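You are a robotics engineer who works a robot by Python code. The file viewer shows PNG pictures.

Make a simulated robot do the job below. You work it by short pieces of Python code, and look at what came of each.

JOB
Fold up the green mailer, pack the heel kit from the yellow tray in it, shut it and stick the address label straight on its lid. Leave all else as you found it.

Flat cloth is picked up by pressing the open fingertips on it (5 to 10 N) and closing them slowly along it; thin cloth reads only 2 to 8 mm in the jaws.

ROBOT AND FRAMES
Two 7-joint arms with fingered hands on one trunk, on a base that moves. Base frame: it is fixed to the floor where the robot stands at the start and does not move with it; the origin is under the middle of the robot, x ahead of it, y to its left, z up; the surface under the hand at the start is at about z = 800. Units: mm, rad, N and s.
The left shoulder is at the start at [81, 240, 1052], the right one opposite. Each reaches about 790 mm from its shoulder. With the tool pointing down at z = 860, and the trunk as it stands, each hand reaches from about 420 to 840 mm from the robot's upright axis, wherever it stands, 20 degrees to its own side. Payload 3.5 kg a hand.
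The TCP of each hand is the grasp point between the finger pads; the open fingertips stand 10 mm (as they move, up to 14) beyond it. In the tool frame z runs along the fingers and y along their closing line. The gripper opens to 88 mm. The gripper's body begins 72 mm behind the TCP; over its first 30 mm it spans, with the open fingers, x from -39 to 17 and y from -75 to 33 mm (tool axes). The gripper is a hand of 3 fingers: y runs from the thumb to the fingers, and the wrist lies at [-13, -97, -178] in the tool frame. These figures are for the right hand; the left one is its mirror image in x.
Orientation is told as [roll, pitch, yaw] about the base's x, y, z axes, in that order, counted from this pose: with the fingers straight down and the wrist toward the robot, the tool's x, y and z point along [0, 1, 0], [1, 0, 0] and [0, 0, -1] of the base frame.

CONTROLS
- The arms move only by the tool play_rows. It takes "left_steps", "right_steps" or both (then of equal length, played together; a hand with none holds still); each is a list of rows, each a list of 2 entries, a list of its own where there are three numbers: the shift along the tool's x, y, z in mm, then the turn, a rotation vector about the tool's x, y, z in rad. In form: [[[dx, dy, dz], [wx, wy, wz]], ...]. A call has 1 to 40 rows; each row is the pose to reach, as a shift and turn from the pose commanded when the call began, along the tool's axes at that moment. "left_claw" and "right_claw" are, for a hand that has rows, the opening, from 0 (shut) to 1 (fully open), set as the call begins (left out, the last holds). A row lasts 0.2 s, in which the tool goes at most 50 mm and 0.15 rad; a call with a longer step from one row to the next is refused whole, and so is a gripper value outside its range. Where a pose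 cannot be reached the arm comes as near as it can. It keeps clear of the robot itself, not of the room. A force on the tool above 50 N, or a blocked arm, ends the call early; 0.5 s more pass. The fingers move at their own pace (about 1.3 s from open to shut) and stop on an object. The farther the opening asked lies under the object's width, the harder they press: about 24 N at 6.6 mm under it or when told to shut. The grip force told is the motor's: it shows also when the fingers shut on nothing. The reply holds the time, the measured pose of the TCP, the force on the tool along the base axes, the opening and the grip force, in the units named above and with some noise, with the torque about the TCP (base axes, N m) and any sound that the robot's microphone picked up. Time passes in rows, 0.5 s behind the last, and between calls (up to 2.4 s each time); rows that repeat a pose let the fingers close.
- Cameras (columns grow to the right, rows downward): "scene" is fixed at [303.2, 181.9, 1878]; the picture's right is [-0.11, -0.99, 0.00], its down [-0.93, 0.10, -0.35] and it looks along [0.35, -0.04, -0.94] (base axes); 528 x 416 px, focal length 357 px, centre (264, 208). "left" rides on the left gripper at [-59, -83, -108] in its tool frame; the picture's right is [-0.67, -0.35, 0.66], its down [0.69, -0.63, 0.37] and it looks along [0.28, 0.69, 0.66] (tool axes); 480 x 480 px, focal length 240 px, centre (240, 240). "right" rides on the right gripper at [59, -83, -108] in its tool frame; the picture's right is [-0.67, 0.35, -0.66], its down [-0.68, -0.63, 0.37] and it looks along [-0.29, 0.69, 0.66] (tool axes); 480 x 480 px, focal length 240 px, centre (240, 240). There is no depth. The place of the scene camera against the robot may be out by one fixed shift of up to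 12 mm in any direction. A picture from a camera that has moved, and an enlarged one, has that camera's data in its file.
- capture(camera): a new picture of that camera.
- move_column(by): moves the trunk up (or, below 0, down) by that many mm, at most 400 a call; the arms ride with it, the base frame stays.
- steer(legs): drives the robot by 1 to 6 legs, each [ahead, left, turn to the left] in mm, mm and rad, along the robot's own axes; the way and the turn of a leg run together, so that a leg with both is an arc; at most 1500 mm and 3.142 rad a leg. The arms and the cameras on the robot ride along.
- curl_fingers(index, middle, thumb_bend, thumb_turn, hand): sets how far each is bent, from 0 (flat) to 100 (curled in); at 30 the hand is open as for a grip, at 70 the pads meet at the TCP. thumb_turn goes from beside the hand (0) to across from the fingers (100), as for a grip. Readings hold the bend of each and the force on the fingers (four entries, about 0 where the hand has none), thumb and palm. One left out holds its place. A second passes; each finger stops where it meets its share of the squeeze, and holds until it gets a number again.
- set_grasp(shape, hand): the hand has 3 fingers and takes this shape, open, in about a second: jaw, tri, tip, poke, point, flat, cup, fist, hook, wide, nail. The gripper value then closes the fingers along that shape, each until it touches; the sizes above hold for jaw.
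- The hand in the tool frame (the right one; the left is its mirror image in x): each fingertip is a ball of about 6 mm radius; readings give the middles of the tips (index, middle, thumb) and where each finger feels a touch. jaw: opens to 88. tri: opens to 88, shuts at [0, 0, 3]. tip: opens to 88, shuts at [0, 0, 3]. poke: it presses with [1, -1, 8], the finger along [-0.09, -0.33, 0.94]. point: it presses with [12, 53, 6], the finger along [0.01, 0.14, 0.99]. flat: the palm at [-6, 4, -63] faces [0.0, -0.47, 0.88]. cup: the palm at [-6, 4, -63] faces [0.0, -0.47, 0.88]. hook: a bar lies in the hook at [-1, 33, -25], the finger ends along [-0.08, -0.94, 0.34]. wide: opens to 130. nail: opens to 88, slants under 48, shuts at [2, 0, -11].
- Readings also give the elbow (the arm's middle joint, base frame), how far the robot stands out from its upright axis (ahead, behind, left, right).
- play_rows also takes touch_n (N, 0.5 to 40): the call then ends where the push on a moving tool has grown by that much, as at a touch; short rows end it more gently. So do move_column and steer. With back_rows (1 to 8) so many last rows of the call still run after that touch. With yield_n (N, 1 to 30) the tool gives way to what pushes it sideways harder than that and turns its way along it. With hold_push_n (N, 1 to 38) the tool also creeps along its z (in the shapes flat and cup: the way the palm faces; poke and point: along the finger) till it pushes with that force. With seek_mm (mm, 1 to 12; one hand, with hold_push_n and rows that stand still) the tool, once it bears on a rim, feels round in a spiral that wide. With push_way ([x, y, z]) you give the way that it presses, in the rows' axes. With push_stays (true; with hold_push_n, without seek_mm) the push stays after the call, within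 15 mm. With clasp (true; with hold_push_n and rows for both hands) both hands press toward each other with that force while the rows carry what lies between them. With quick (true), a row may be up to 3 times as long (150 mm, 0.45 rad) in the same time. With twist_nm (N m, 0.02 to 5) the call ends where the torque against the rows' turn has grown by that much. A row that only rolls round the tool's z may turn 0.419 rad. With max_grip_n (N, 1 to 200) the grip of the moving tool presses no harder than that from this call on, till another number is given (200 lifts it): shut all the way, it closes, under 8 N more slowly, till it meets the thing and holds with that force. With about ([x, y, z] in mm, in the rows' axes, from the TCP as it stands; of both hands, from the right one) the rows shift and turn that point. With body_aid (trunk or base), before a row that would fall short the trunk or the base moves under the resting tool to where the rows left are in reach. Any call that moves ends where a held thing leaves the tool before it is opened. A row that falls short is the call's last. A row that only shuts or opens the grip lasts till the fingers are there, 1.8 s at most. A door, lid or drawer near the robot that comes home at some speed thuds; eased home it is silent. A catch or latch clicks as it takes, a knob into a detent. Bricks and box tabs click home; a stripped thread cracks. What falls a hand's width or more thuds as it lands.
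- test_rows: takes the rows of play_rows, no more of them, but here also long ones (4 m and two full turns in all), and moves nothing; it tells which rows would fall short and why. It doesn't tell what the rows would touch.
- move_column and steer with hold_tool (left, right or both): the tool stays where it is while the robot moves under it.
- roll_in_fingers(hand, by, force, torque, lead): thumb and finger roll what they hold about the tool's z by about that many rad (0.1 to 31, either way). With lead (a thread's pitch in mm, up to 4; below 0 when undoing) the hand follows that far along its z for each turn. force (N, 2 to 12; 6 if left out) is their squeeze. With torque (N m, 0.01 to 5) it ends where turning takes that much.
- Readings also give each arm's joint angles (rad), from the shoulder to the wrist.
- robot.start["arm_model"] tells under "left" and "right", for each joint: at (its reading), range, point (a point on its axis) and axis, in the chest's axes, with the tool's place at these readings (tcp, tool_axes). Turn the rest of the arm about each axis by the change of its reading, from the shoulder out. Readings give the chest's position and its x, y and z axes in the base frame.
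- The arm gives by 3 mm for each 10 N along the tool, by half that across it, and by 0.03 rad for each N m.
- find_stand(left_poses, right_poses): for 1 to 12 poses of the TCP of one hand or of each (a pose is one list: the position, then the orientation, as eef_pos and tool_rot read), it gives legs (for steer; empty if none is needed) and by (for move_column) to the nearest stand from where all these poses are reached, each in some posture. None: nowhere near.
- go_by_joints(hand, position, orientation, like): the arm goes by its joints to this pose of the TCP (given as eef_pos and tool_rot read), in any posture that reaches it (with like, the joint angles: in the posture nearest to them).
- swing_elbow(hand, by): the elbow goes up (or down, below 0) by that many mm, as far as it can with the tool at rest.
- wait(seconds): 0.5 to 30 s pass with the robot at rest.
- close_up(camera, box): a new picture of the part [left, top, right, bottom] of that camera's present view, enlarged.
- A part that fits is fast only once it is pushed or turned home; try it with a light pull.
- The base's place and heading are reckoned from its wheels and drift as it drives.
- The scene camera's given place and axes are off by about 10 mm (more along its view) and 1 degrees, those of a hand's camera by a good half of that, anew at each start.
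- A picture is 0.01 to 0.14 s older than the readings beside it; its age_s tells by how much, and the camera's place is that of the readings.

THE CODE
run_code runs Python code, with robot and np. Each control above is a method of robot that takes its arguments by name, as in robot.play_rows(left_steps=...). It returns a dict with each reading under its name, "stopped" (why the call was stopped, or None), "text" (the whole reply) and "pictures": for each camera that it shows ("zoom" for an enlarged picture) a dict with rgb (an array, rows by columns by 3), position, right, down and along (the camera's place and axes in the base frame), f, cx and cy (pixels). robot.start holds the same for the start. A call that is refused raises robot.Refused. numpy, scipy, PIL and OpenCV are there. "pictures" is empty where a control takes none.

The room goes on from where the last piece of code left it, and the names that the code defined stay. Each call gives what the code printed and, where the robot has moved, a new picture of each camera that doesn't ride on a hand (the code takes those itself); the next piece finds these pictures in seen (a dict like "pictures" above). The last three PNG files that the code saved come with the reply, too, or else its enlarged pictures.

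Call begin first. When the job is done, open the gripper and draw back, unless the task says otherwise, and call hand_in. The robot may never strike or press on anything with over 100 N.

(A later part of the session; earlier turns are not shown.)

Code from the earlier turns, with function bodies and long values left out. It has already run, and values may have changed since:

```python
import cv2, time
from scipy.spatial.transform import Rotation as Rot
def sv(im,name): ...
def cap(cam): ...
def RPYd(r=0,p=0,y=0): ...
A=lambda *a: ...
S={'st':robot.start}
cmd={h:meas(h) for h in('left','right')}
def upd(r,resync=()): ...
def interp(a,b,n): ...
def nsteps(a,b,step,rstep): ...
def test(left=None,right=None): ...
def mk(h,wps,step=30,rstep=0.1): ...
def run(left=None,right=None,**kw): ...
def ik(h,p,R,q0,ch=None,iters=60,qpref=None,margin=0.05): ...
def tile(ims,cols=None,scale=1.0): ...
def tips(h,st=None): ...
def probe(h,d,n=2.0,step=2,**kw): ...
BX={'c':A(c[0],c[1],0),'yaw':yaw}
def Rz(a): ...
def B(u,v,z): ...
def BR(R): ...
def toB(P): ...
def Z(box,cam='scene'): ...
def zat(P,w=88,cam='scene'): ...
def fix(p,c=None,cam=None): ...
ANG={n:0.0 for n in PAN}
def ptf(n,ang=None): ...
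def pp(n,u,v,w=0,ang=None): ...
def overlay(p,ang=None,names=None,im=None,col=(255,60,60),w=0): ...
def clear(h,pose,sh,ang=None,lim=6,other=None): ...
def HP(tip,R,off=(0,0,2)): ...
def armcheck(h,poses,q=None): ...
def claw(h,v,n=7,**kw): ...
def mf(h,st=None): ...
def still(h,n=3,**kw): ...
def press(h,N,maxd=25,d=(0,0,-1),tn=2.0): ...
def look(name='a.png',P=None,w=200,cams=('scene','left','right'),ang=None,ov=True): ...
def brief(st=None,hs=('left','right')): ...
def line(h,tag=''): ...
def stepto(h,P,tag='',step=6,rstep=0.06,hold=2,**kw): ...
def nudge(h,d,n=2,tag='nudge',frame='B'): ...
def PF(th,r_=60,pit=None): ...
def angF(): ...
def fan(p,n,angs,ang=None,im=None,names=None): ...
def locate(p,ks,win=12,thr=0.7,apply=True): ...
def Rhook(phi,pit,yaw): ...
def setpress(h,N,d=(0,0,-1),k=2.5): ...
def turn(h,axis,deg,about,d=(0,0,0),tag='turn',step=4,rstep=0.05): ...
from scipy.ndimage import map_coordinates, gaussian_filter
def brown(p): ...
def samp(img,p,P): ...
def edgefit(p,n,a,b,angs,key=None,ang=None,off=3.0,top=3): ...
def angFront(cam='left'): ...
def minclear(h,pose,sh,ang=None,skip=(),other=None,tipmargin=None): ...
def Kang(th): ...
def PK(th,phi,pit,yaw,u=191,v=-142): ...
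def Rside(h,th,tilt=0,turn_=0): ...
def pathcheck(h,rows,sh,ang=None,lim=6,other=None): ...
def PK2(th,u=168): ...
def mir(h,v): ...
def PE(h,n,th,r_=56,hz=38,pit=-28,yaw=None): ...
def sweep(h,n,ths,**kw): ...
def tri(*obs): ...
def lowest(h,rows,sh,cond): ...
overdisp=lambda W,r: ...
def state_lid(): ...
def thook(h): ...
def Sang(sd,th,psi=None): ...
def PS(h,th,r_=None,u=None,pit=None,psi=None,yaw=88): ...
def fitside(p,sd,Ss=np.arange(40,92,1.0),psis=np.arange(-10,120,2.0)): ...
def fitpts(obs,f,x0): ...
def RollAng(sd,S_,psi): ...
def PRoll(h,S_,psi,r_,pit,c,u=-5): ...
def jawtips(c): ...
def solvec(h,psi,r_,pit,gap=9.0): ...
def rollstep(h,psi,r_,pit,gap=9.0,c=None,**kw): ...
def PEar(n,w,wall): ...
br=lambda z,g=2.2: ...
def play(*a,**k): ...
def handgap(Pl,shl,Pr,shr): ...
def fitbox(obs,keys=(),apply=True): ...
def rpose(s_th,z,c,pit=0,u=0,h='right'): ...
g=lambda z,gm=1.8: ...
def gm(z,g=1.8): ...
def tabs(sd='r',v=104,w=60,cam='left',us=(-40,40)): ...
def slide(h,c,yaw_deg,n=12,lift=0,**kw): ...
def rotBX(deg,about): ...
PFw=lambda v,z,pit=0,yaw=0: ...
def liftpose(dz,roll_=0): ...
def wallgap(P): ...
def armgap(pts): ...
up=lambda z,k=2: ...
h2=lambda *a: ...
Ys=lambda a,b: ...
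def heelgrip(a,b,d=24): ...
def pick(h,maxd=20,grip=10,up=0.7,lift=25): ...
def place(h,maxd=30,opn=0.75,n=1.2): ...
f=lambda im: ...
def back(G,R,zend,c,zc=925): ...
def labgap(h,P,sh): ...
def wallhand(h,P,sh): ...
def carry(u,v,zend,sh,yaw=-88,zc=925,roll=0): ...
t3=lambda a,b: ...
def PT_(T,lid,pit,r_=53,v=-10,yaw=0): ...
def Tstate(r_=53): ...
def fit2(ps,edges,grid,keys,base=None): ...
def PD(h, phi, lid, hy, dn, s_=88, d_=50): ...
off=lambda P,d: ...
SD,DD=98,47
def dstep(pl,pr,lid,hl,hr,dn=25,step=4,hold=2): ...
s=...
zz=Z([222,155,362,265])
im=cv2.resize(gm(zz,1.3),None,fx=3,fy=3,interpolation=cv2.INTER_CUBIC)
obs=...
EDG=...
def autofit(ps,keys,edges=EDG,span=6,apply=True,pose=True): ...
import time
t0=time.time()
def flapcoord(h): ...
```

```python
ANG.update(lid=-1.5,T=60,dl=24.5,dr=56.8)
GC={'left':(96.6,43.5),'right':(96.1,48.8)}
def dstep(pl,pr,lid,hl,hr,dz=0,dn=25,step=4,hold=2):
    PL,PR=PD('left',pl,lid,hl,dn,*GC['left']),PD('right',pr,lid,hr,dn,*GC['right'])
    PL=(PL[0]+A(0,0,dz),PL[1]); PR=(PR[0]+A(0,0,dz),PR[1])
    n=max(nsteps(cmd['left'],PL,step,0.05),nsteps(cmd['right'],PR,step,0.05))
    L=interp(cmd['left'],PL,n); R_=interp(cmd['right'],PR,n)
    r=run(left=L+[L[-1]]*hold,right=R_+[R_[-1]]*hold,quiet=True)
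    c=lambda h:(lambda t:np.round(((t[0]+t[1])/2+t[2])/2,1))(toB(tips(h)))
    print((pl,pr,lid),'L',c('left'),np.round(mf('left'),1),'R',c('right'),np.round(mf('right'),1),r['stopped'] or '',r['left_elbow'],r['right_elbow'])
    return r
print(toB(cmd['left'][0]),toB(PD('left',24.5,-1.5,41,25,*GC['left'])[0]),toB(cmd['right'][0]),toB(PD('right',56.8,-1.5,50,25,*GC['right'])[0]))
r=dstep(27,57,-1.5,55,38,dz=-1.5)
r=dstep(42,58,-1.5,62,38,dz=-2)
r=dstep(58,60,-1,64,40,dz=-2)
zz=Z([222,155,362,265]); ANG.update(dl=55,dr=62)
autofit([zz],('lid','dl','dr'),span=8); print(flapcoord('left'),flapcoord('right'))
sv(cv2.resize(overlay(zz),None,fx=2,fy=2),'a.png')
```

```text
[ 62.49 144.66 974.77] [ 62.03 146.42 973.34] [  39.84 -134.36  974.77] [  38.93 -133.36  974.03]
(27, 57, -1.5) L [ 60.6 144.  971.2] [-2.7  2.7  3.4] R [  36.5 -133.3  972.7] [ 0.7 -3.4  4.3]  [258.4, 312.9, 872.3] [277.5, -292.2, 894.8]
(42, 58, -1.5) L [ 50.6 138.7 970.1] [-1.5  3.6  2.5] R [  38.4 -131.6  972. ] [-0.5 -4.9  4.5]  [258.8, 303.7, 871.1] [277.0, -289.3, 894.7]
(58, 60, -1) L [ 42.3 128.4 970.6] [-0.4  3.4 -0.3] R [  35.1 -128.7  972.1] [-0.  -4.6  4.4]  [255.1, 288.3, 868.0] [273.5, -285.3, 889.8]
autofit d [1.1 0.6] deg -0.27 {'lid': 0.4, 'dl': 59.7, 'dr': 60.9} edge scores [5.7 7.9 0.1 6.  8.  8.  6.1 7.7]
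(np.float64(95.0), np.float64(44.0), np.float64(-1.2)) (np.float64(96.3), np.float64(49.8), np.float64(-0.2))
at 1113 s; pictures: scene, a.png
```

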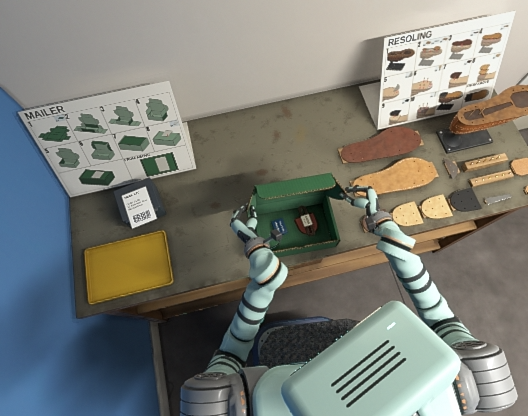

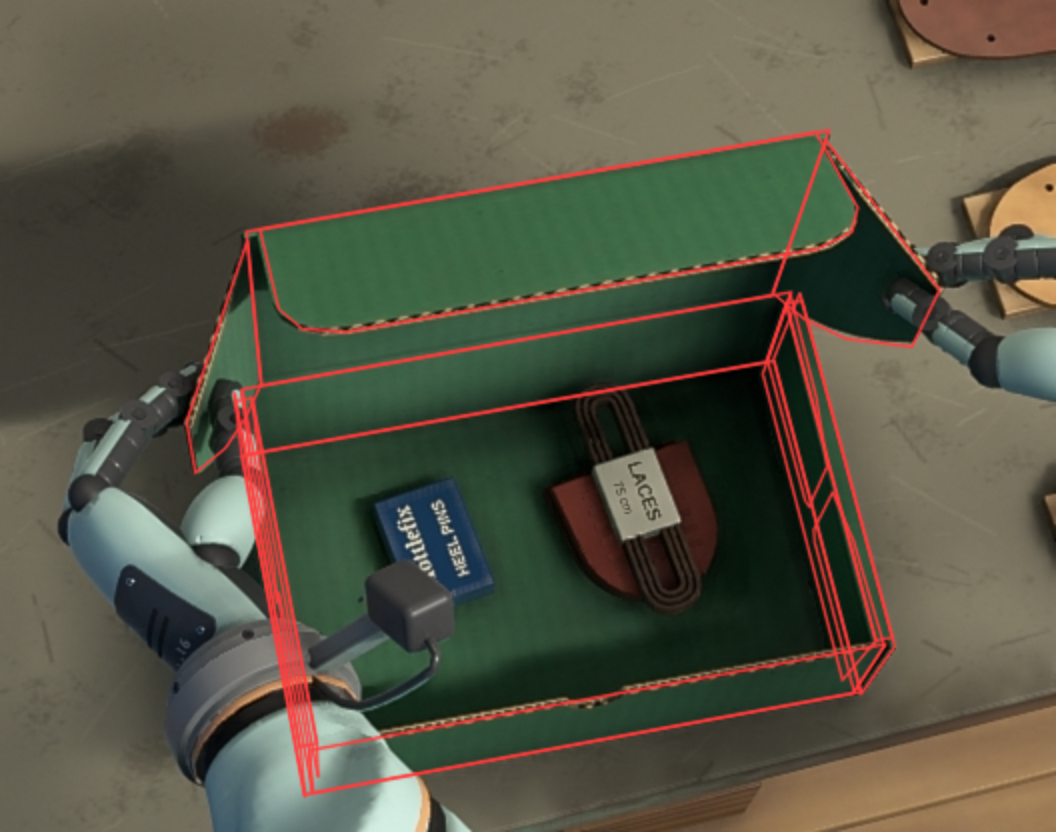

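```python
GC={'left':(94.5,44.0),'right':(96.3,49.5)}
r=dstep(72,72,0.5,62,50,dz=-2)
r=dstep(84,84,1,62,58,dz=-2)
r=dstep(94,94,2,62,61,dz=-2)
zz=Z([222,155,362,265]); ANG.update(dl=91,dr=91,lid=2)
pl_=fix(dict(cap('left'),cam='left')); pr_=fix(dict(cap('right'),cam='right'))
autofit([zz],('lid','dl','dr'),span=6); print(flapcoord('left'),flapcoord('right'))
sv(tile([cv2.resize(overlay(zz),None,fx=1.5,fy=1.5),overlay(pl_),overlay(pr_)]),'a.png')
z1=zat(B(60,106,885),w=120,cam='right'); z2=zat(B(60,-106,885),w=120,cam='left')
sv(tile([gm(z1),gm(z2)]),'b.png')
```

```text
(72, 72, 0.5) L [ 33.4 119.  969. ] [-1.7  3.9  5.2] R [  29.1 -120.9  969. ] [ 0.4 -4.6  1.1]  [247.4, 292.4, 870.7] [259.4, -235.4, 875.9]
(84, 84, 1) L [ 31.5 112.  968.3] [-0.1  6.   3.1] R [  27.1 -109.2  968.7] [-0.5 -5.8  1.2]  [250.3, 283.1, 867.1] [265.4, -218.0, 871.4]
(94, 94, 2) L [ 31.9 106.6 966.9] [-1.5 11.6  3.5] R [  22.9 -103.   969.3] [ 0.2 -9.4  0.5]  [250.4, 279.8, 870.0] [272.9, -217.1, 873.9]
autofit d [ 1.6 -1.2] deg 0.07 {'lid': 3.2, 'dl': 87.1, 'dr': 92.5} edge scores [ 4.   7.8 -0.4  5.7  8.   8.   5.7  3.4]
(np.float64(93.4), np.float64(43.0), np.float64(-0.8)) (np.float64(96.1), np.float64(52.2), np.float64(0.8))
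at 1117 s; pictures: scene, b.png
```

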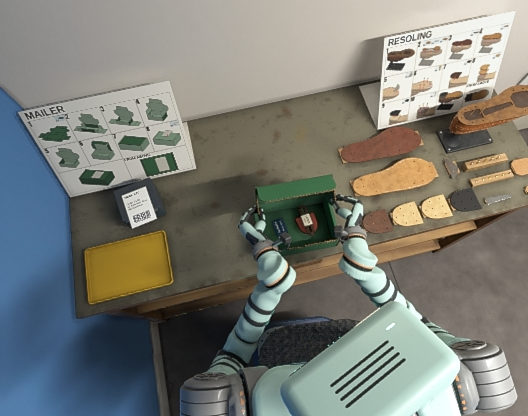

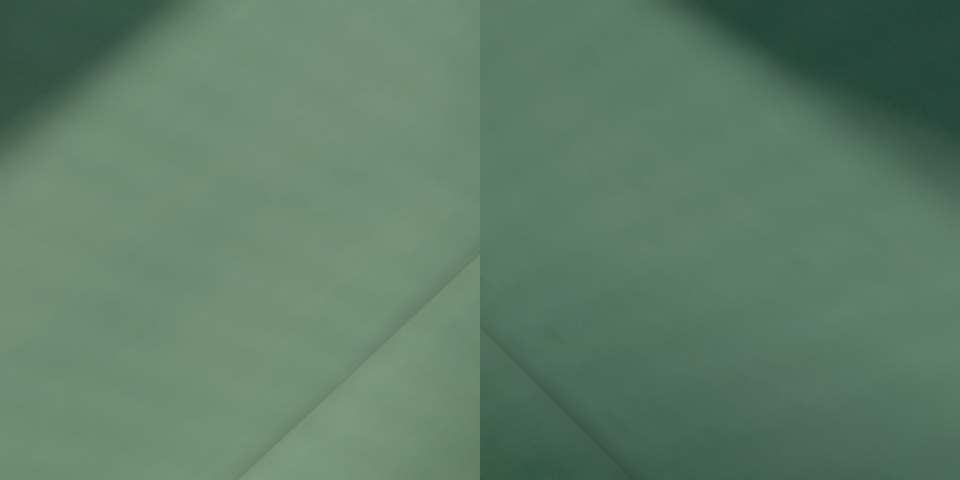

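```python
sv(np.ascontiguousarray(cv2.resize(overlay(zz),None,fx=2,fy=2)),'c.png')
z1=zat(B(55,106,885),w=140,cam='left'); z2=zat(B(55,-106,885),w=140,cam='right')
sv(tile([overlay(pl_),overlay(pr_),gm(z1),gm(z2)],cols=2),'d.png')
st=S['st']; print(st['left_touch'],st['right_touch'],st['left_finger forces'],st['right_finger forces'],st['left_fingertips'],st['right_fingertips'])
```

```text
[[-7.2, 4.3, 5.4], [6.4, 1.6, 8.8], [-0.9, -10.9, -17.0]] [[6.3, 1.9, 5.4], [-7.1, 1.3, 7.8], [0.1, -8.5, -5.7]] [25.1, 4.2, 0.0, 0.0, 17.7, 0.0] [27.7, 2.7, 0.0, 0.0, 20.8, 0.0] [[-5.8, 6.7, 5.2], [9.5, 4.8, 3.3], [-2.0, -5.8, 2.0]] [[6.1, 3.8, 3.3], [-9.9, 3.0, 2.9], [0.2, -8.2, 2.1]]
at 1117 s; pictures: c.png, d.png
```

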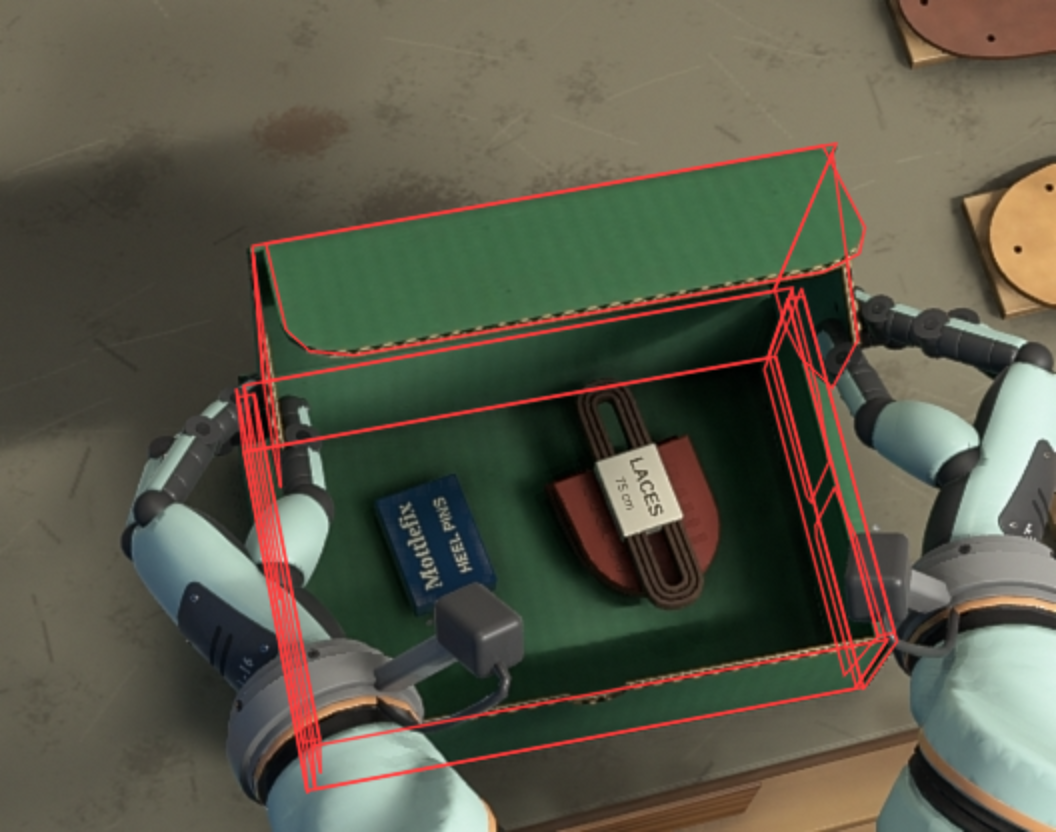

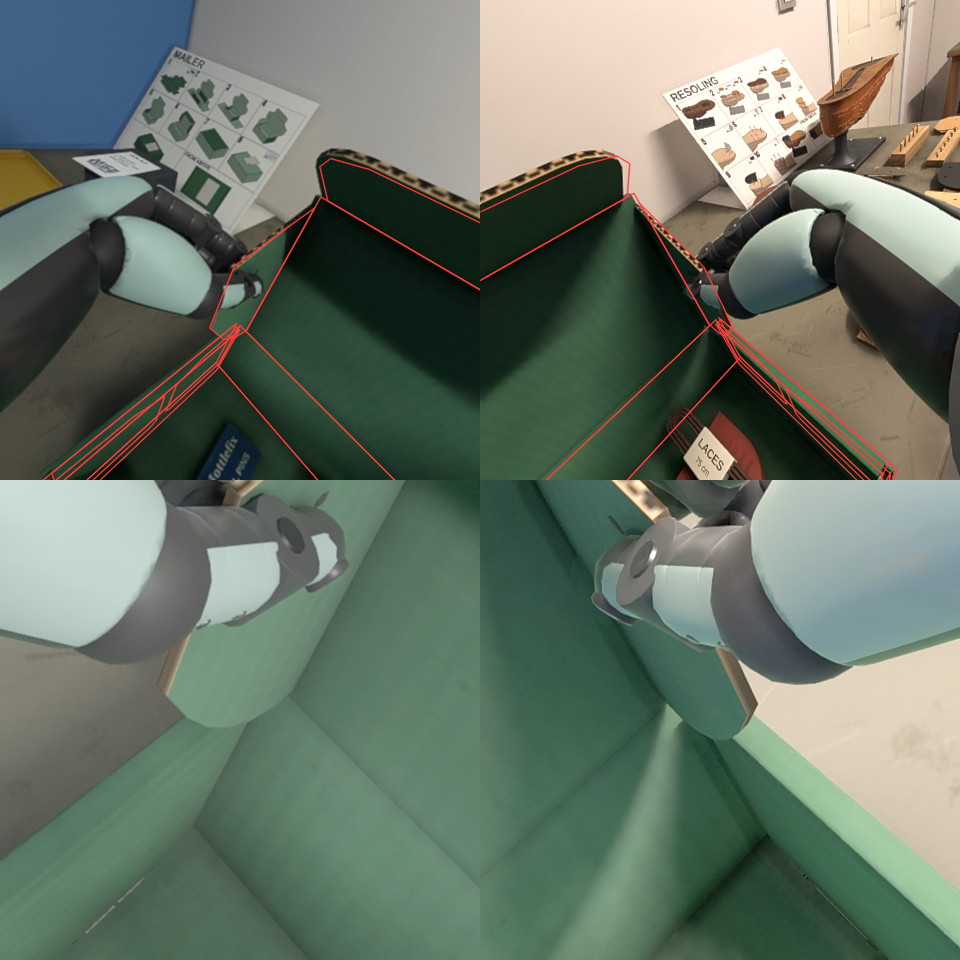

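```python
GC={'left':(93.4,43.5),'right':(96.1,51.0)}
print(handgap(PD('left',93,3,71,25,*GC['left']),'shut',PD('right',93,3,68,25,*GC['right']),'shut'))
r=dstep(94,93,4,71,68,dz=-1.5)
r=dstep(94,93,11,71,68,dz=-2)
r=dstep(94,93,19,71,68,dz=-2.5)
zz=Z([222,155,362,265]); ANG.update(dl=91,dr=91,lid=18)
autofit([zz],('lid','dl','dr'),span=6); print(flapcoord('left'),flapcoord('right'))
z1=zat(B(55,106,885),w=140,cam='left'); z2=zat(B(55,-106,885),w=140,cam='right')
sv(tile([overlay(zz),gm(z1),gm(z2)]),'d.png')
```

```text
(np.float64(49.9), np.str_('cam'), np.str_('cam'))
(94, 93, 4) L [ 28.1 104.3 965.9] [-1.9  5.8  4.6] R [  18.2 -100.5  966.8] [ 0.7 -5.1 -0.2]  [257.0, 257.0, 869.0] [265.6, -190.7, 872.3]
(94, 93, 11) L [ 16.8 104.  960.5] [-2.4  5.3  4.9] R [   7.9 -102.7  958.3] [ 1.7 -4.9  2.9]  [253.1, 273.1, 874.7] [257.5, -193.7, 872.6]
(94, 93, 19) L [  5.4 104.4 950. ] [-1.2  5.9  8. ] R [  -3.9 -102.1  949.9] [ 0.1 -5.2  1.3]  [240.7, 276.3, 867.7] [244.2, -203.0, 868.9]
autofit d [0.2 0.3] deg -0.32 {'lid': 19.9, 'dl': 92.8, 'dr': 77.6} edge scores [2.5 6.4 2.4 1.2 6.9 6.9 5.3 3.6]
(np.float64(93.8), np.float64(44.1), np.float64(-1.5)) (np.float64(96.4), np.float64(50.2), np.float64(13.4))
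at 1121 s; pictures: scene, d.png
```

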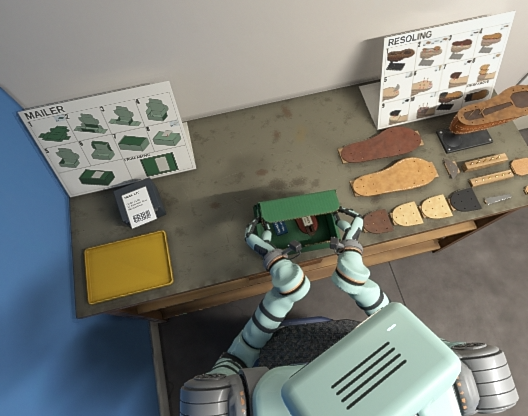

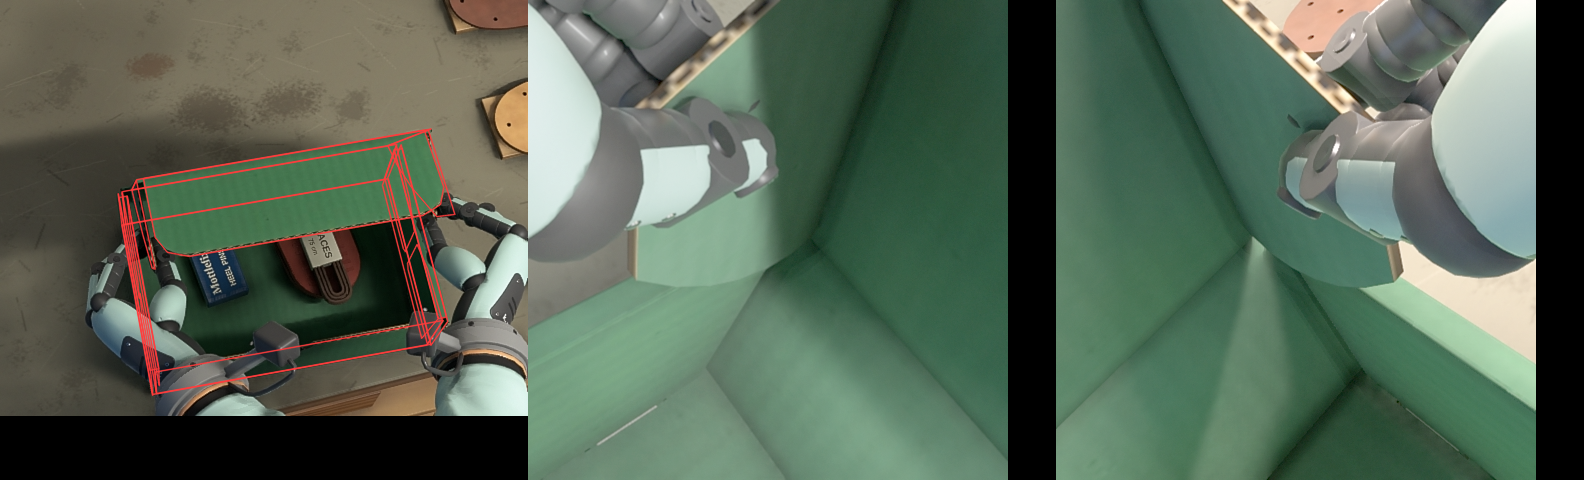

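```python
ANG.update(dl=92,dr=93)
for lid in (30,40,50,54):
    a={'dl':92,'dr':92,'lid':lid}
    print(lid,[c for c in clear('left',PD('left',92,lid,71,25,*GC['left']),'shut',a,lim=10) if not c.startswith('dl')],[c for c in clear('right',PD('right',92,lid,68,25,*GC['right']),'shut',a,lim=10) if not c.startswith('dr')])
r=dstep(93.5,92.5,28,71,68,dz=-2)
if not r['stopped']: r=dstep(93,92,37,70,67,dz=-2)
if not r['stopped']: r=dstep(92,91.5,46,69,66,dz=-2)
zz=Z([222,155,362,265]); ANG.update(dl=91,dr=91,lid=45)
autofit([zz],('lid','T'),edges=EDG[:6],span=6); print(flapcoord('left'),flapcoord('right'))
z1=zat(B(25,106,885),w=200,cam='left'); z2=zat(B(25,-106,885),w=200,cam='right')
sv(tile([overlay(zz),gm(z1),gm(z2)]),'d.png')
```

```text
30 [] []
40 ['T:th 9.5'] []
50 ['T:th -1.1'] ['T:th 4.9', 'Rr:md_tip 9.8']
54 ['T:th -4.5', 'Sl:md 8.7', 'Rl:md 6.8', 'Il:md_tip 7.8'] ['T:th 1.4', 'eFr:md 9.8', 'Sr:md 4.6', 'Rr:md 2.5', 'Ir:md_tip 3.7']
(93.5, 92.5, 28) L [ -5.9 104.5 938.2] [-3.6  5.2  6.2] R [ -14.7 -102.7  935.6] [ 1.7 -5.6  2.4]  [233.1, 285.7, 865.9] [230.9, -207.5, 864.3]
(93, 92, 37) L [-14.9 103.5 924.8] [-1.6  5.5  5.6] R [ -24.5 -104.8  921.7] [-0.6 -4.9  2.4]  [218.0, 294.4, 868.7] [217.0, -223.8, 867.9]
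(92, 91.5, 46) L [-22.2 104.7 910.3] [-1.4  5.2  5.8] R [ -30.4 -104.3  905.8] [-0.8 -4.5  1.9]  [210.5, 302.9, 867.2] [208.2, -234.1, 869.7]
autofit d [ 0.7 -1.5] deg 0.14 {'lid': 48.1, 'T': 64.2} edge scores [6.1 7.2 0.1 4.5 7.8 7.6]
(np.float64(96.0), np.float64(42.1), np.float64(-2.2)) (np.float64(99.3), np.float64(51.4), np.float64(1.2))
at 1126 s; pictures: scene, d.png
```

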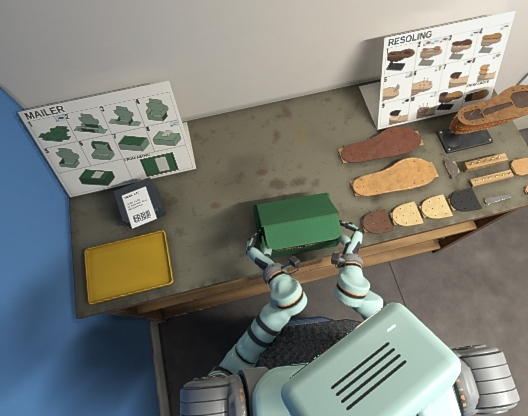

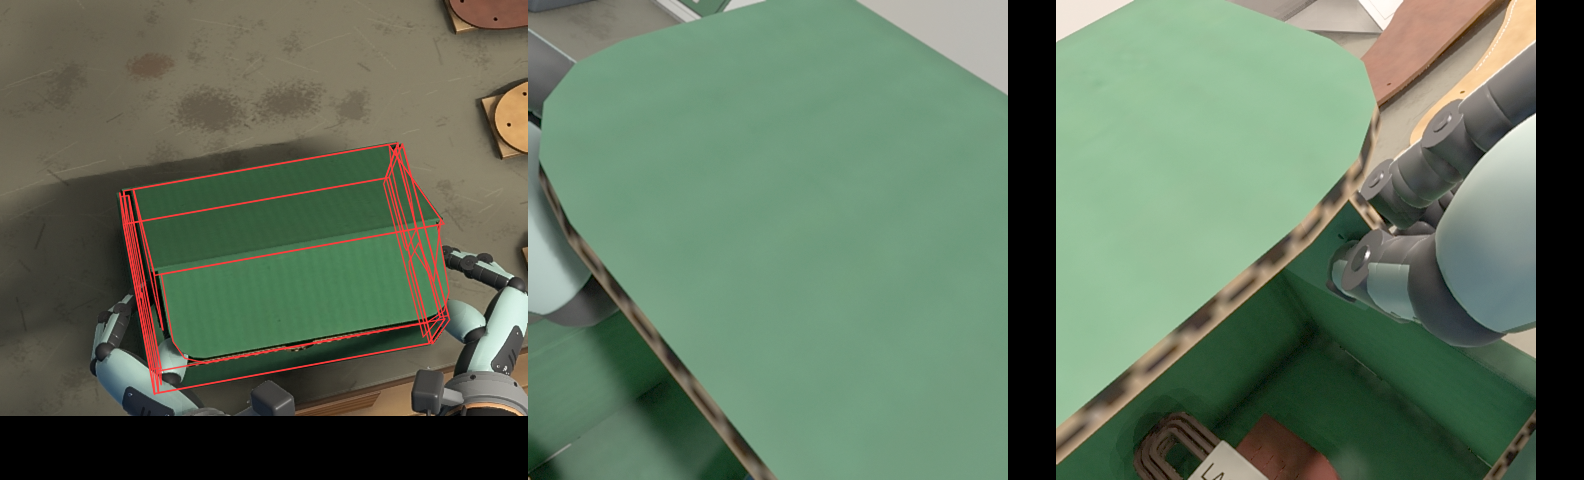

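```python
ANG.update(lid=47,T=61,dl=90,dr=90)
p,R=cmd['right']; Bd=lambda *d:Rz(BX['yaw'])@A(*d)
Wout=[(p+Bd(-36,-6,0),R),(p+Bd(-48,-45,12),R),(p+Bd(-40,-70,60),R)]
rows=mk('right',Wout,step=8)
for P in rows[::2]: print(clear('right',P,0.2,lim=4))
print(test(right=rows)['text'][:150])
def PC(lid,T,v=-15,rt=42,sf=32,gt=7.5,gf=7.5,yaw=0):
    a={'lid':lid,'T':T}; th=toB(pp('T',291.7+rt,v,-gt,a)); fi=toB(pp('lid',291.7-sf,v,-gf,a)); d=fi-th
    pit=-np.degrees(np.arctan2(d[2],d[0])); L=np.hypot(d[0],d[2]); c=(L/2-5.8)/44
    return HP(B(*((th+fi)/2)),BR(RPYd(0,pit,yaw)),(0,0,2.5)),float(c),round(pit,1)
seqC=[(47,61),(50,75),(54,90),(58,100),(62,106),(66,106),(70,104)]
for s in seqC:
    P,c,pit=PC(*s); a={'lid':s[0],'T':s[1]}
    print(s,np.round(toB(P[0])),round(c,2),pit,'tip',np.round(toB(pp('T',359,0,-1.5,a)),1),clear('right',P,c,a,lim=3),handgap(cmd['left'],'shut',P,c))
Pc0=PC(*seqC[0])[0]
qR=A(1.0,0.5,-0.8,2.0,1.2,-1.9,1.8); qq,e,er,pts=ik('right',*Pc0,qR,qpref=qR); armcheck('right',[PC(*s)[0] for s in seqC],q=qq)
PBs=HP(B(83.5,-10,822),BR(RPYd(-25,0,-87)),(0,0,2))
print(clear('left',PBs,0.9,lim=15),[handgap(PBs,0.9,PC(*s)[0],0.6) for s in seqC[::3]]); armcheck('left',[PBs],q=A(0.9,0.5,-0.6,1.2,1.7,-1.5,-0.2))
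```

```text
['dr:ix_tip -1.0']
['dr:ix_tip 1.4']
[]
[]
[]
[]
[]
[]
[]
right hand would fall short: row 17, 18 (row 17: the arm would meet the robot's body; short by 4.0 mm and 0.0 rad; the last pose is in reach with the 
(47, 61) [-34. -15. 968.] 0.68 9.9 tip [-91.8   0.  958.4] ['lid:md_tip -1.3', 'T:th_tip 0.6'] (np.float64(41.5), np.str_('cam'), np.str_('cam'))
(50, 75) [-37. -15. 957.] 0.64 -1.1 tip [-89.    0.  934.6] ['lid:md_tip -1.7', 'T:th_tip 0.2'] (np.float64(11.2), np.str_('cam'), np.str_('cam'))
(54, 90) [-40. -15. 944.] 0.59 -13.9 tip [-80.6   0.  910.3] ['lid:md_tip -2.2', 'T:th_tip -0.4'] (np.float64(-10.8), np.str_('cam'), np.str_('cam'))
(58, 100) [-42. -15. 933.] 0.54 -23.9 tip [-72.5   0.  893.4] ['lid:md_tip -2.5', 'T:th_tip -0.8'] (np.float64(-9.8), np.str_('wrist'), np.str_('cam'))
(62, 106) [-44. -15. 924.] 0.52 -31.5 tip [-66.7   0.  880.9] ['lid:md_tip -2.8', 'T:th_tip -1.1'] (np.float64(-27.0), np.str_('wrist'), np.str_('cam'))
(66, 106) [-47. -15. 915.] 0.52 -35.5 tip [-66.8  -0.  870.9] ['lid:md_tip -2.8', 'T:th_tip -1.1'] (np.float64(-28.7), np.str_('wrist'), np.str_('cam'))
(70, 104) [-50. -15. 907.] 0.53 -38.3 tip [-68.5  -0.  861.3] ['lid:md_tip -2.7', 'T:th_tip -1.0'] (np.float64(-22.6), np.str_('wrist'), np.str_('cam'))
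  q [ 1.28  0.56 -1.01  1.98  1.65 -2.2   2.17] e 0.0 0.00 el [ 493. -258. 1095.] wr [ 545.   22. 1110.]
  q [ 1.22  0.56 -1.08  2.11  1.4  -2.22  2.25] e 0.1 0.00 el [ 485. -264. 1076.] wr [ 514.   20. 1089.]
  q [ 1.15  0.56 -1.19  2.2   1.08 -2.25  2.32] e 0.2 0.00 el [ 474. -268. 1053.] wr [ 484.   18. 1059.]
  q [ 1.1   0.55 -1.31  2.23  0.81 -2.25  2.37] e 0.1 0.00 el [ 466. -269. 1037.] wr [ 464.   17. 1030.]
  q [ 1.08  0.54 -1.42  2.22  0.61 -2.26  2.43] e 0.0 0.00 el [ 461. -269. 1027.] wr [ 450.   16. 1005.]
  q [ 1.06  0.53 -1.49  2.2   0.5  -2.27  2.47] e 0.0 0.00 el [ 457. -267. 1021.] wr [442.  15. 987.]
  q [ 1.05  0.52 -1.54  2.18  0.42 -2.28  2.5 ] e 0.0 0.00 el [ 453. -266. 1015.] wr [435.  15. 973.]
['base:th_tip 15.0', 'K:ix_tip -1.1', 'lid:th 10.8', 'table:md_tip 11.0'] [(np.float64(87.3), np.str_('cam'), np.str_('ix')), (np.float64(96.5), np.str_('cam'), np.str_('ix_tip')), (np.float64(107.8), np.str_('cam'), np.str_('ix_tip'))]
  q [ 1.37  0.04 -0.39  0.08  1.86 -1.72 -0.69] e 18.5 0.02 el [ 493.  212. 1092.] wr [741. 127. 944.]
at 1126 s; pictures: scene
```

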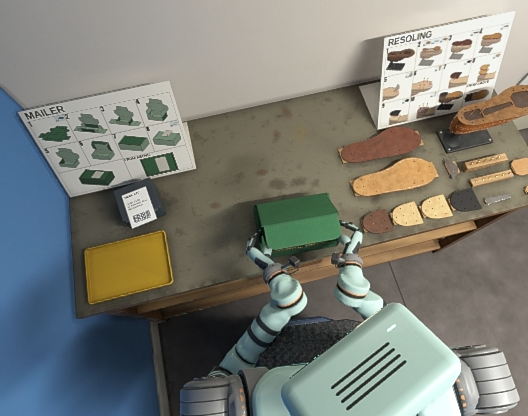

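```python
p,R=cmd['right']
r=play(right=[(p+Bd(0,0,0.8),R)]*5,right_claw=0.2,quiet=True); line('right'); line('left')
rows=mk('right',[(p+Bd(-34,-3,1),R),(p+Bd(-44,-45,10),R)],step=6)
r=run(right=rows+[rows[-1]],quiet=True); line('right'); line('left'); print(r['right_elbow'],r['right_joint angles'])
r=upd(robot.swing_elbow(hand='right',by=110.0)); print(r['right_elbow'],r['right_joint angles'],r['stopped'])
zz=Z([222,155,362,265])
autofit([zz],('lid','T'),edges=EDG[:6],span=6); print(flapcoord('left'))
sv(tile([overlay(zz),overlay(fix(dict(cap('right'),cam='right')))]),'d.png')
```

```text
F [0.1 0.3 0. ] ff [0.2, 0.0, 0.0, 0.0, 0.1, 0.0] tips [[-20.0, -115.3, 911.2], [-26.0, -117.2, 898.7], [-35.1, -87.8, 906.6]] | other F [-0.5  2.2  3.6] 
 F [-0.3  2.2  3.6] ff [16.1, 0.9, 0.1, 0.0, 14.7, 0.1] tips [[-17.7, 109.6, 913.9], [-22.0, 112.8, 901.7], [-24.2, 100.5, 909.7]] | other F [0.1 0.3 0. ] 
 F [ 0.1  0.2 -0.5] ff [0.0, 0.1, 0.0, 0.0, 0.0, 0.0] tips [[-64.4, -160.2, 921.0], [-70.4, -162.1, 908.5], [-79.5, -132.8, 916.4]] | other F [0.6 1.8 2.8] 
 F [0.7 1.8 2.8] ff [15.9, 0.9, 0.0, 0.0, 14.8, 0.0] tips [[-17.7, 109.1, 913.7], [-21.9, 112.3, 901.5], [-24.1, 100.0, 909.5]] | other F [ 0.1  0.2 -0.5] 
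[157.5, -266.1, 877.4] [-0.087, 0.318, -0.635, 2.398, -0.37, -1.442, 2.576]
[231.6, -334.9, 904.6] [0.152, 0.593, -0.852, 2.407, -0.178, -1.791, 3.011] None
autofit d [ 1.3 -4.6] deg -0.3 {'lid': 47.8, 'T': 60.1} edge scores [ 6.3  7.8 -0.2  6.   7.9  7.5]
(np.float64(96.4), np.float64(45.9), np.float64(-4.6))
at 1132 s; pictures: scene, d.png
```

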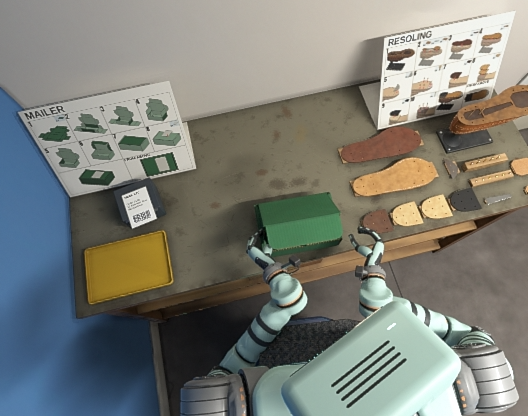

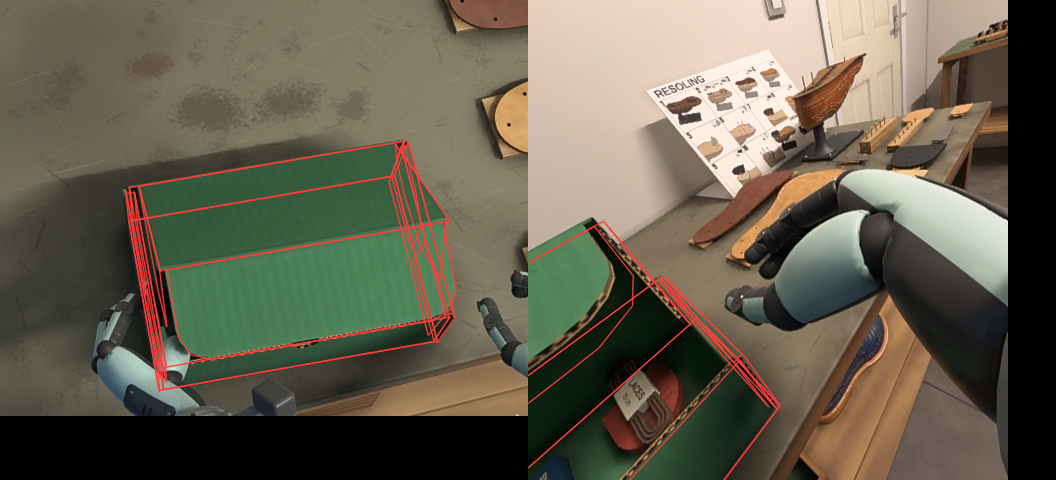

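```python
BX['c']=B(-0.8,3.5,0); ANG.update(lid=47.3,T=60.5)
Pc0,c0_,_=PC(47,61,v=-10)
Rm=lambda a,b,w=0.5:Rot.from_matrix([a,b]).mean(weights=[1-w,w]).as_matrix()
p,R=cmd['right']; R1_=PD('right',0,0,25,40)[1]
W=[(p+Bd(25,-25,25),Rm(R,R1_,0.4)),(B(-10,-190,1000),R1_),(B(-15,-130,1040),Rm(R1_,Pc0[1],0.6)),(B(-25,-50,1030),Pc0[1]),(Pc0[0]+A(0,0,35),Pc0[1])]
rows=mk('right',W,step=20,rstep=0.09); print(len(rows),test(right=rows[:40])['text'][:300]); pathcheck('right',rows,0.4,lim=10,other=(cmd['left'],'shut')); armcheck('right',rows[::4]+[rows[-1]])
```

```text
25 every row is in reach
right fingertips at the last pose, as now bent (base frame): [[598.0, 48.0, 996.0], [599.0, 34.0, 996.0], [568.0, 41.0, 1002.0]]
 path right 25 rows; close: [] ... 
  q [ 0.18  0.67 -0.81  2.43 -0.08 -1.74  2.95] e 0.0 0.00 el [ 240. -358.  920.] wr [ 418. -117.  972.]
  q [ 0.31  1.   -0.66  2.46  0.29 -1.43  2.76] e 4.4 0.01 el [ 275. -428.  998.] wr [ 459. -172. 1010.]
  q [ 0.53  1.31 -0.63  2.38  0.67 -1.02  2.44] e 0.0 0.00 el [ 304. -465. 1097.] wr [ 506. -208. 1063.]
  q [ 0.92  1.34 -0.8   2.33  1.14 -1.17  2.14] e 0.0 0.00 el [ 355. -452. 1146.] wr [ 532. -183. 1117.]
  q [ 1.28  1.18 -0.96  2.23  1.54 -1.55  2.03] e 0.0 0.00 el [ 419. -407. 1179.] wr [ 549. -127. 1166.]
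  q [ 1.54  0.89 -1.14  2.08  1.75 -1.85  2.08] e 0.0 0.00 el [ 483. -323. 1200.] wr [ 555.  -36. 1173.]
  q [ 1.59  0.68 -1.24  1.98  1.74 -1.91  2.17] e 0.0 0.00 el [ 507. -262. 1192.] wr [ 545.   27. 1145.]
  q [ 1.59  0.68 -1.24  1.98  1.74 -1.91  2.17] e 0.0 0.00 el [ 507. -262. 1192.] wr [ 545.   27. 1145.]
at 1132 s; pictures: scene
```

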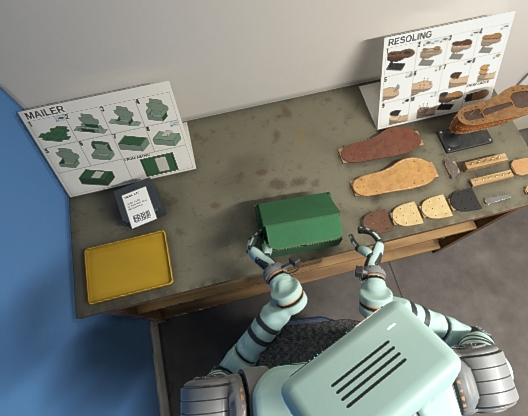

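```python
r=run(right=rows+[rows[-1]],quiet=True); line('right'); line('left'); print(r['right_elbow'],r['right_joint angles'])
if r['right_elbow'][2]>1090:
    r=upd(robot.swing_elbow(hand='right',by=float(1070-r['right_elbow'][2]))); print(r['right_elbow'],r['right_joint angles'],r['stopped'])
claw('right',c0_,n=5)
zz=Z([232,170,362,272]); S['zz']=zz
sv(cv2.resize(gm(zz,1.3),None,fx=3,fy=3,interpolation=cv2.INTER_CUBIC),'a.png')
sv(tile([overlay(zz),overlay(fix(dict(cap('left'),cam='left'))),overlay(fix(dict(cap('right'),cam='right')))]),'d.png')
```

```text
F [-0.7  0.6 -0.7] ff [0.0, 0.0, 0.0, 0.0, 0.1, 0.0] tips [[-19.1, -5.2, 997.2], [-19.7, -19.2, 997.7], [-49.8, -10.4, 1002.7]] | other F [-0.4  0.   2.5] 
 F [-0.4  0.   2.5] ff [15.0, 0.9, 0.1, 0.0, 15.5, 0.0] tips [[-19.7, 109.7, 913.1], [-25.4, 112.5, 900.9], [-26.1, 100.6, 909.0]] | other F [-0.7  0.6 -0.7] 
[509.1, -263.4, 1172.8] [1.529, 0.658, -1.164, 1.998, 1.754, -2.019, 2.21]
[492.7, -234.2, 1068.8] [1.215, 0.443, -0.81, 1.984, 1.847, -2.583, 2.344] None
right claw 0.6812938772124011 [[4.8, 34.9, 4.1], [-9.1, 35.9, 3.3], [0.3, -36.8, 3.1]] [43.0, 43.0, 42.0, 99.0] 61.4 0.1
at 1140 s; pictures: scene, a.png, d.png
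```

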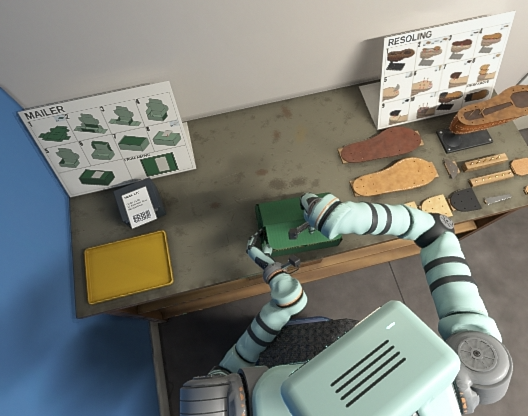

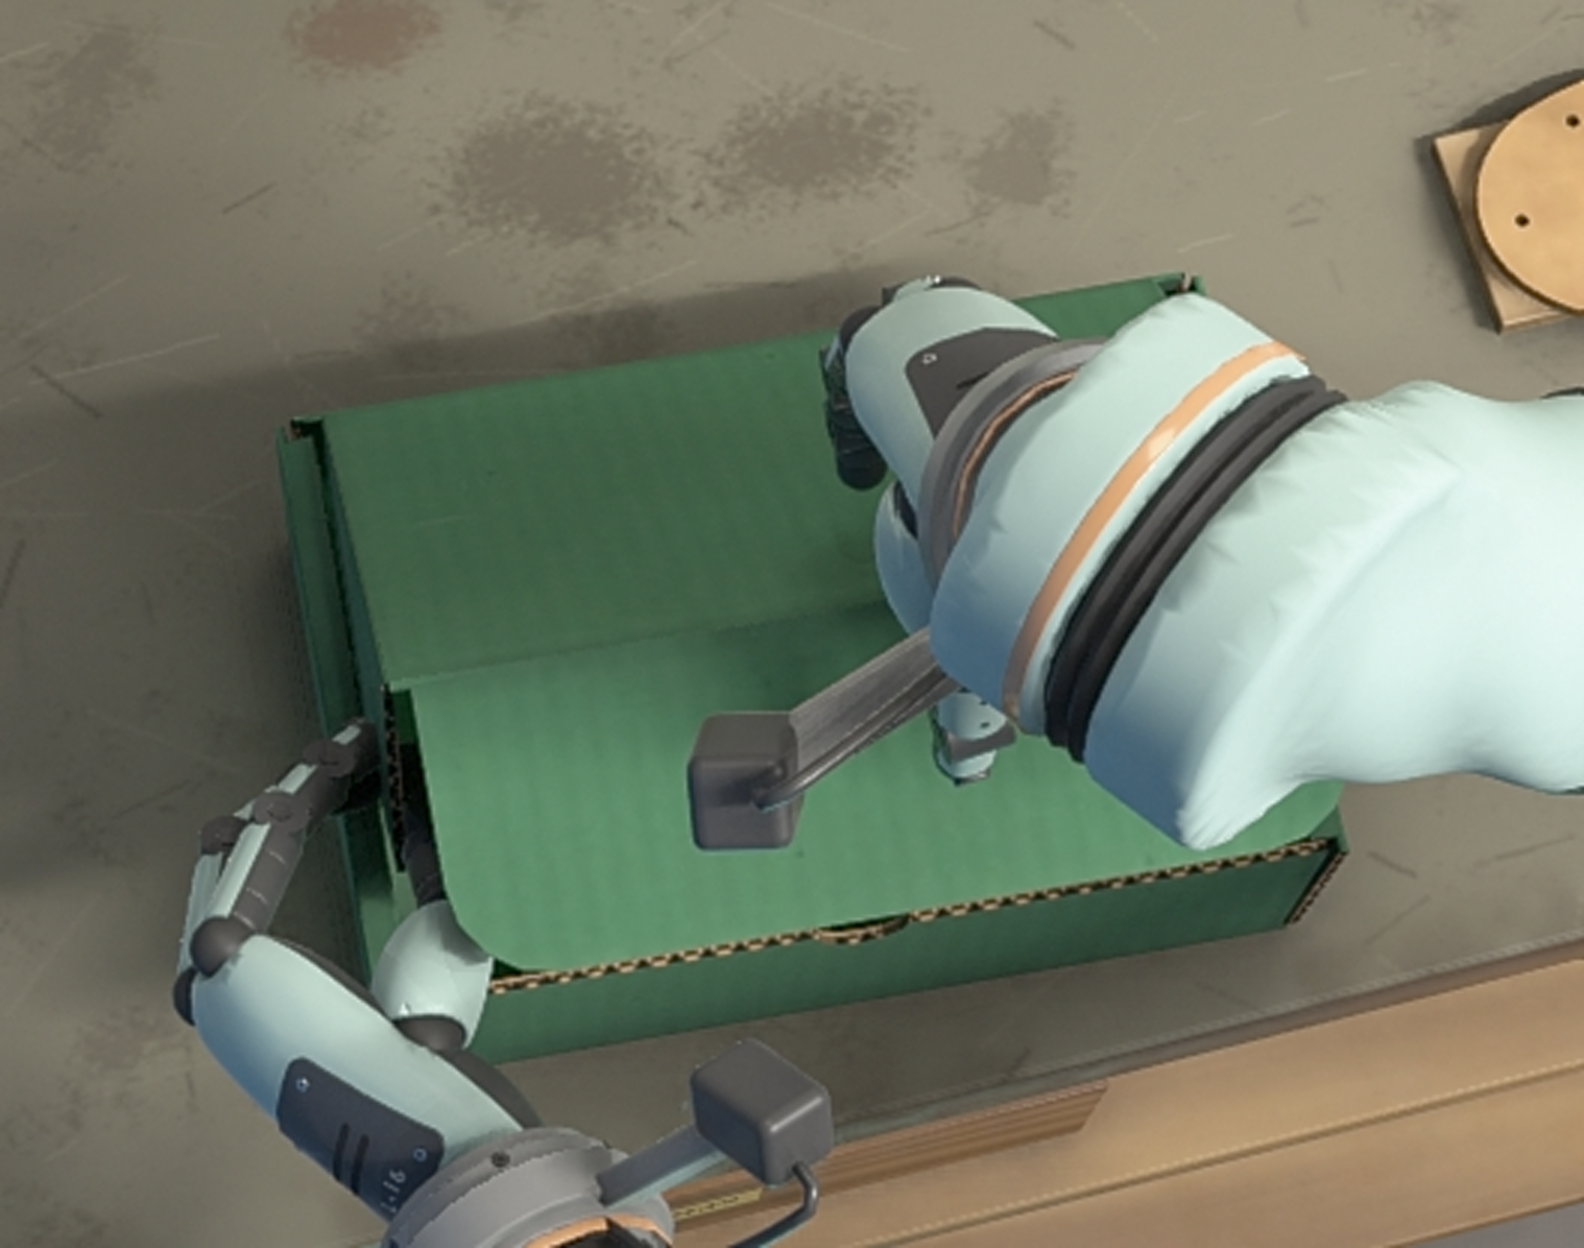

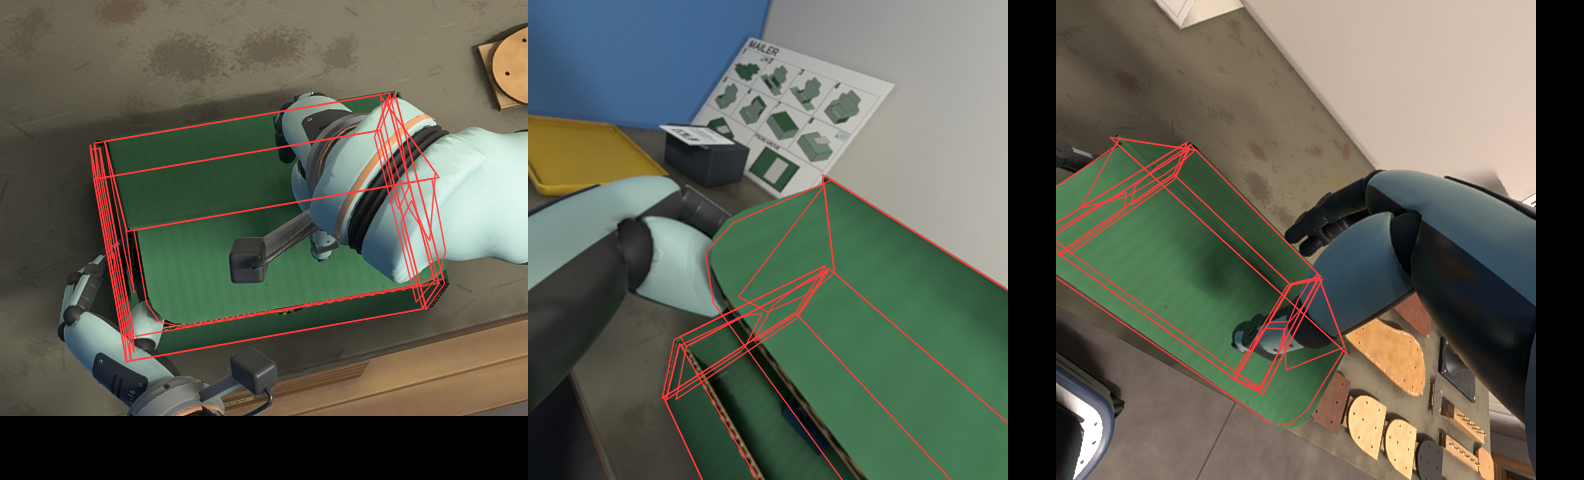

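```python
obs=[(zz,'F',-147.3,-112.7,t3(1336,840)),(zz,'Sr',-75,-189.3,t3(1346,850)),(zz,'Sr',-75,-116,t3(1291,922)),(zz,'K',147.3,112.7,t3(293,424)),(zz,'K',147.3,-112.7,t3(1190,279)),(zz,'Sl',75,189.3,t3(281,435)),(zz,'lid',291.7,104.8,t3(387,686))]
fitbox(obs,keys=('K','lid'))
print(fit2([fix(dict(cap('left'),cam='left'))],[('T',(359,-20),(359,80))],[np.arange(52,70,0.5)],('T',)))
a0=ANG['lid']
Pc0,c0_,_=PC(a0,61,v=-10)
r=stepto('right',(Pc0[0]+A(0,0,10),Pc0[1]),'above',step=8)
r=probe('right',(0,0,-16),n=1.5,step=1.5,quiet=True); line('right'); print(r.get('right_touch'),toB(cmd['right'][0])-toB(Pc0[0]))
```

```text
fitbox d [ 0.46 -3.26] deg -0.04 {'K': np.float64(88.9), 'lid': np.float64(46.3)} res mm [-1.2  1.   0.1 -0.7 -0.   0.7  0.8  0.8 -1.7 -0.5  0.6 -0.9  1.5 -0.2]
[(0.035, (59.0,)), (0.034, (59.5,)), (0.032, (60.0,))]
above F [ 0.  -0.2 -0.2] ff [0.0, 0.0, 0.0, 0.0, 0.0, 0.1] tips [[0.3, -6.0, 967.8], [1.4, -19.9, 968.4], [-70.1, -10.5, 981.6]] | other F [-0.9  0.7  3.3] 
   ** new: {'stopped in row 9 (right hand)': "the force on the tool changed by as much as was asked; the commanded pose now lies on the row's line, as far along as the tool got"}
 F [ 1.3  0.3 -0.1] ff [0.0, 0.1, 0.0, 0.1, 0.3, 0.0] tips [[2.9, -4.8, 956.9], [2.2, -19.0, 956.9], [-69.3, -9.6, 970.1]] | other F [-0.4  0.6 -0.4] ["stopped in row 9 (right hand): the force on the tool changed by as much as was asked; the commanded pose now lies on the row's line, as far along as the tool got"]
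[None, None, [0.9, -34.4, 8.3]] [ 0.98  0.09 -1.71]
at 1144 s; pictures: scene
```

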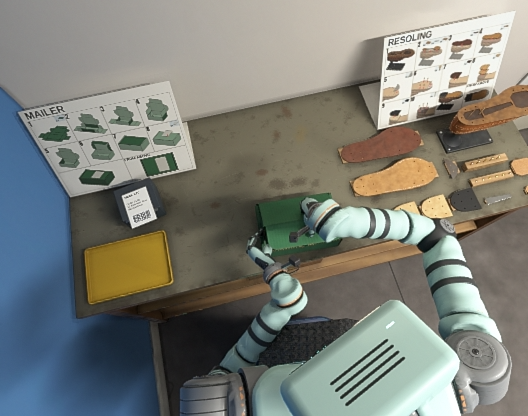

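```python
r=stepto('right',(Pc0[0]+Bd(-1.5,0,-2),Pc0[1]),'set',step=3)
p,R=cmd['left']
r=play(left=[(p,R)]*5,left_claw=0.2,quiet=True); line('left'); line('right')
rows=mk('left',[(p+Bd(-20,4,-2),R),(p+Bd(-38,8,-3),R),(p+Bd(-44,50,5),R),(p+Bd(-25,90,25),R)],step=6)
for P in rows[::3]: print(clear('left',P,0.2,lim=3),end=' ')
print(test(left=rows)['text'][:200])
r=run(left=rows+[rows[-1]],quiet=True); line('left'); line('right'); print(r['left_elbow'],r['left_joint angles'])
zz=Z([232,170,362,272])
sv(tile([overlay(zz),overlay(fix(dict(cap('left'),cam='left'))),overlay(fix(dict(cap('right'),cam='right')))]),'d.png')
```

```text
set F [ 0.2 -0.1  0.5] ff [0.7, 0.2, 0.0, 0.0, 0.1, 0.0] tips [[-0.4, -5.3, 957.3], [-0.4, -19.0, 957.4], [-71.9, -9.5, 970.5]] | other F [0.5 0.8 0.3] 
 F [0.  0.2 0.2] ff [0.1, 0.0, 0.0, 0.0, 0.1, 0.0] tips [[-15.1, 121.8, 912.6], [-19.0, 123.4, 900.0], [-27.9, 93.9, 909.1]] | other F [0.8 0.  1.1] 
 F [ 0.8 -0.   1.1] ff [0.6, 0.8, 0.0, 0.0, 0.6, 0.1] tips [[-3.8, -4.9, 957.0], [-2.1, -20.2, 957.1], [-66.2, -9.4, 968.8]] | other F [-0.   0.2  0.2] 
['dl:th_tip -5.4'] ['dl:th_tip -5.8'] [] [] [] [] [] [] [] every row is in reach
left fingertips at the last pose, as now bent (base frame): [[563.0, 260.0, 938.0], [558.0, 262.0, 925.0], [552.0, 231.0, 934.0]]
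 F [-0.5  0.  -0.3] ff [0.0, 0.0, 0.0, 0.0, 0.0, 0.0] tips [[-39.1, 213.7, 937.7], [-43.0, 215.2, 925.1], [-52.1, 185.8, 934.3]] | other F [ 0.4 -0.1  0.5] 
 F [ 0.4 -0.1  0.5] ff [0.3, 0.1, 0.0, 0.1, 0.0, 0.1] tips [[-0.3, -4.9, 956.9], [-0.8, -18.9, 956.6], [-72.9, -9.6, 971.3]] | other F [-0.5  0.  -0.3] 
[149.6, 350.7, 875.1] [-0.105, 0.248, -0.548, 2.442, -0.396, -1.578, 2.608]
at 1152 s; pictures: scene, d.png
```

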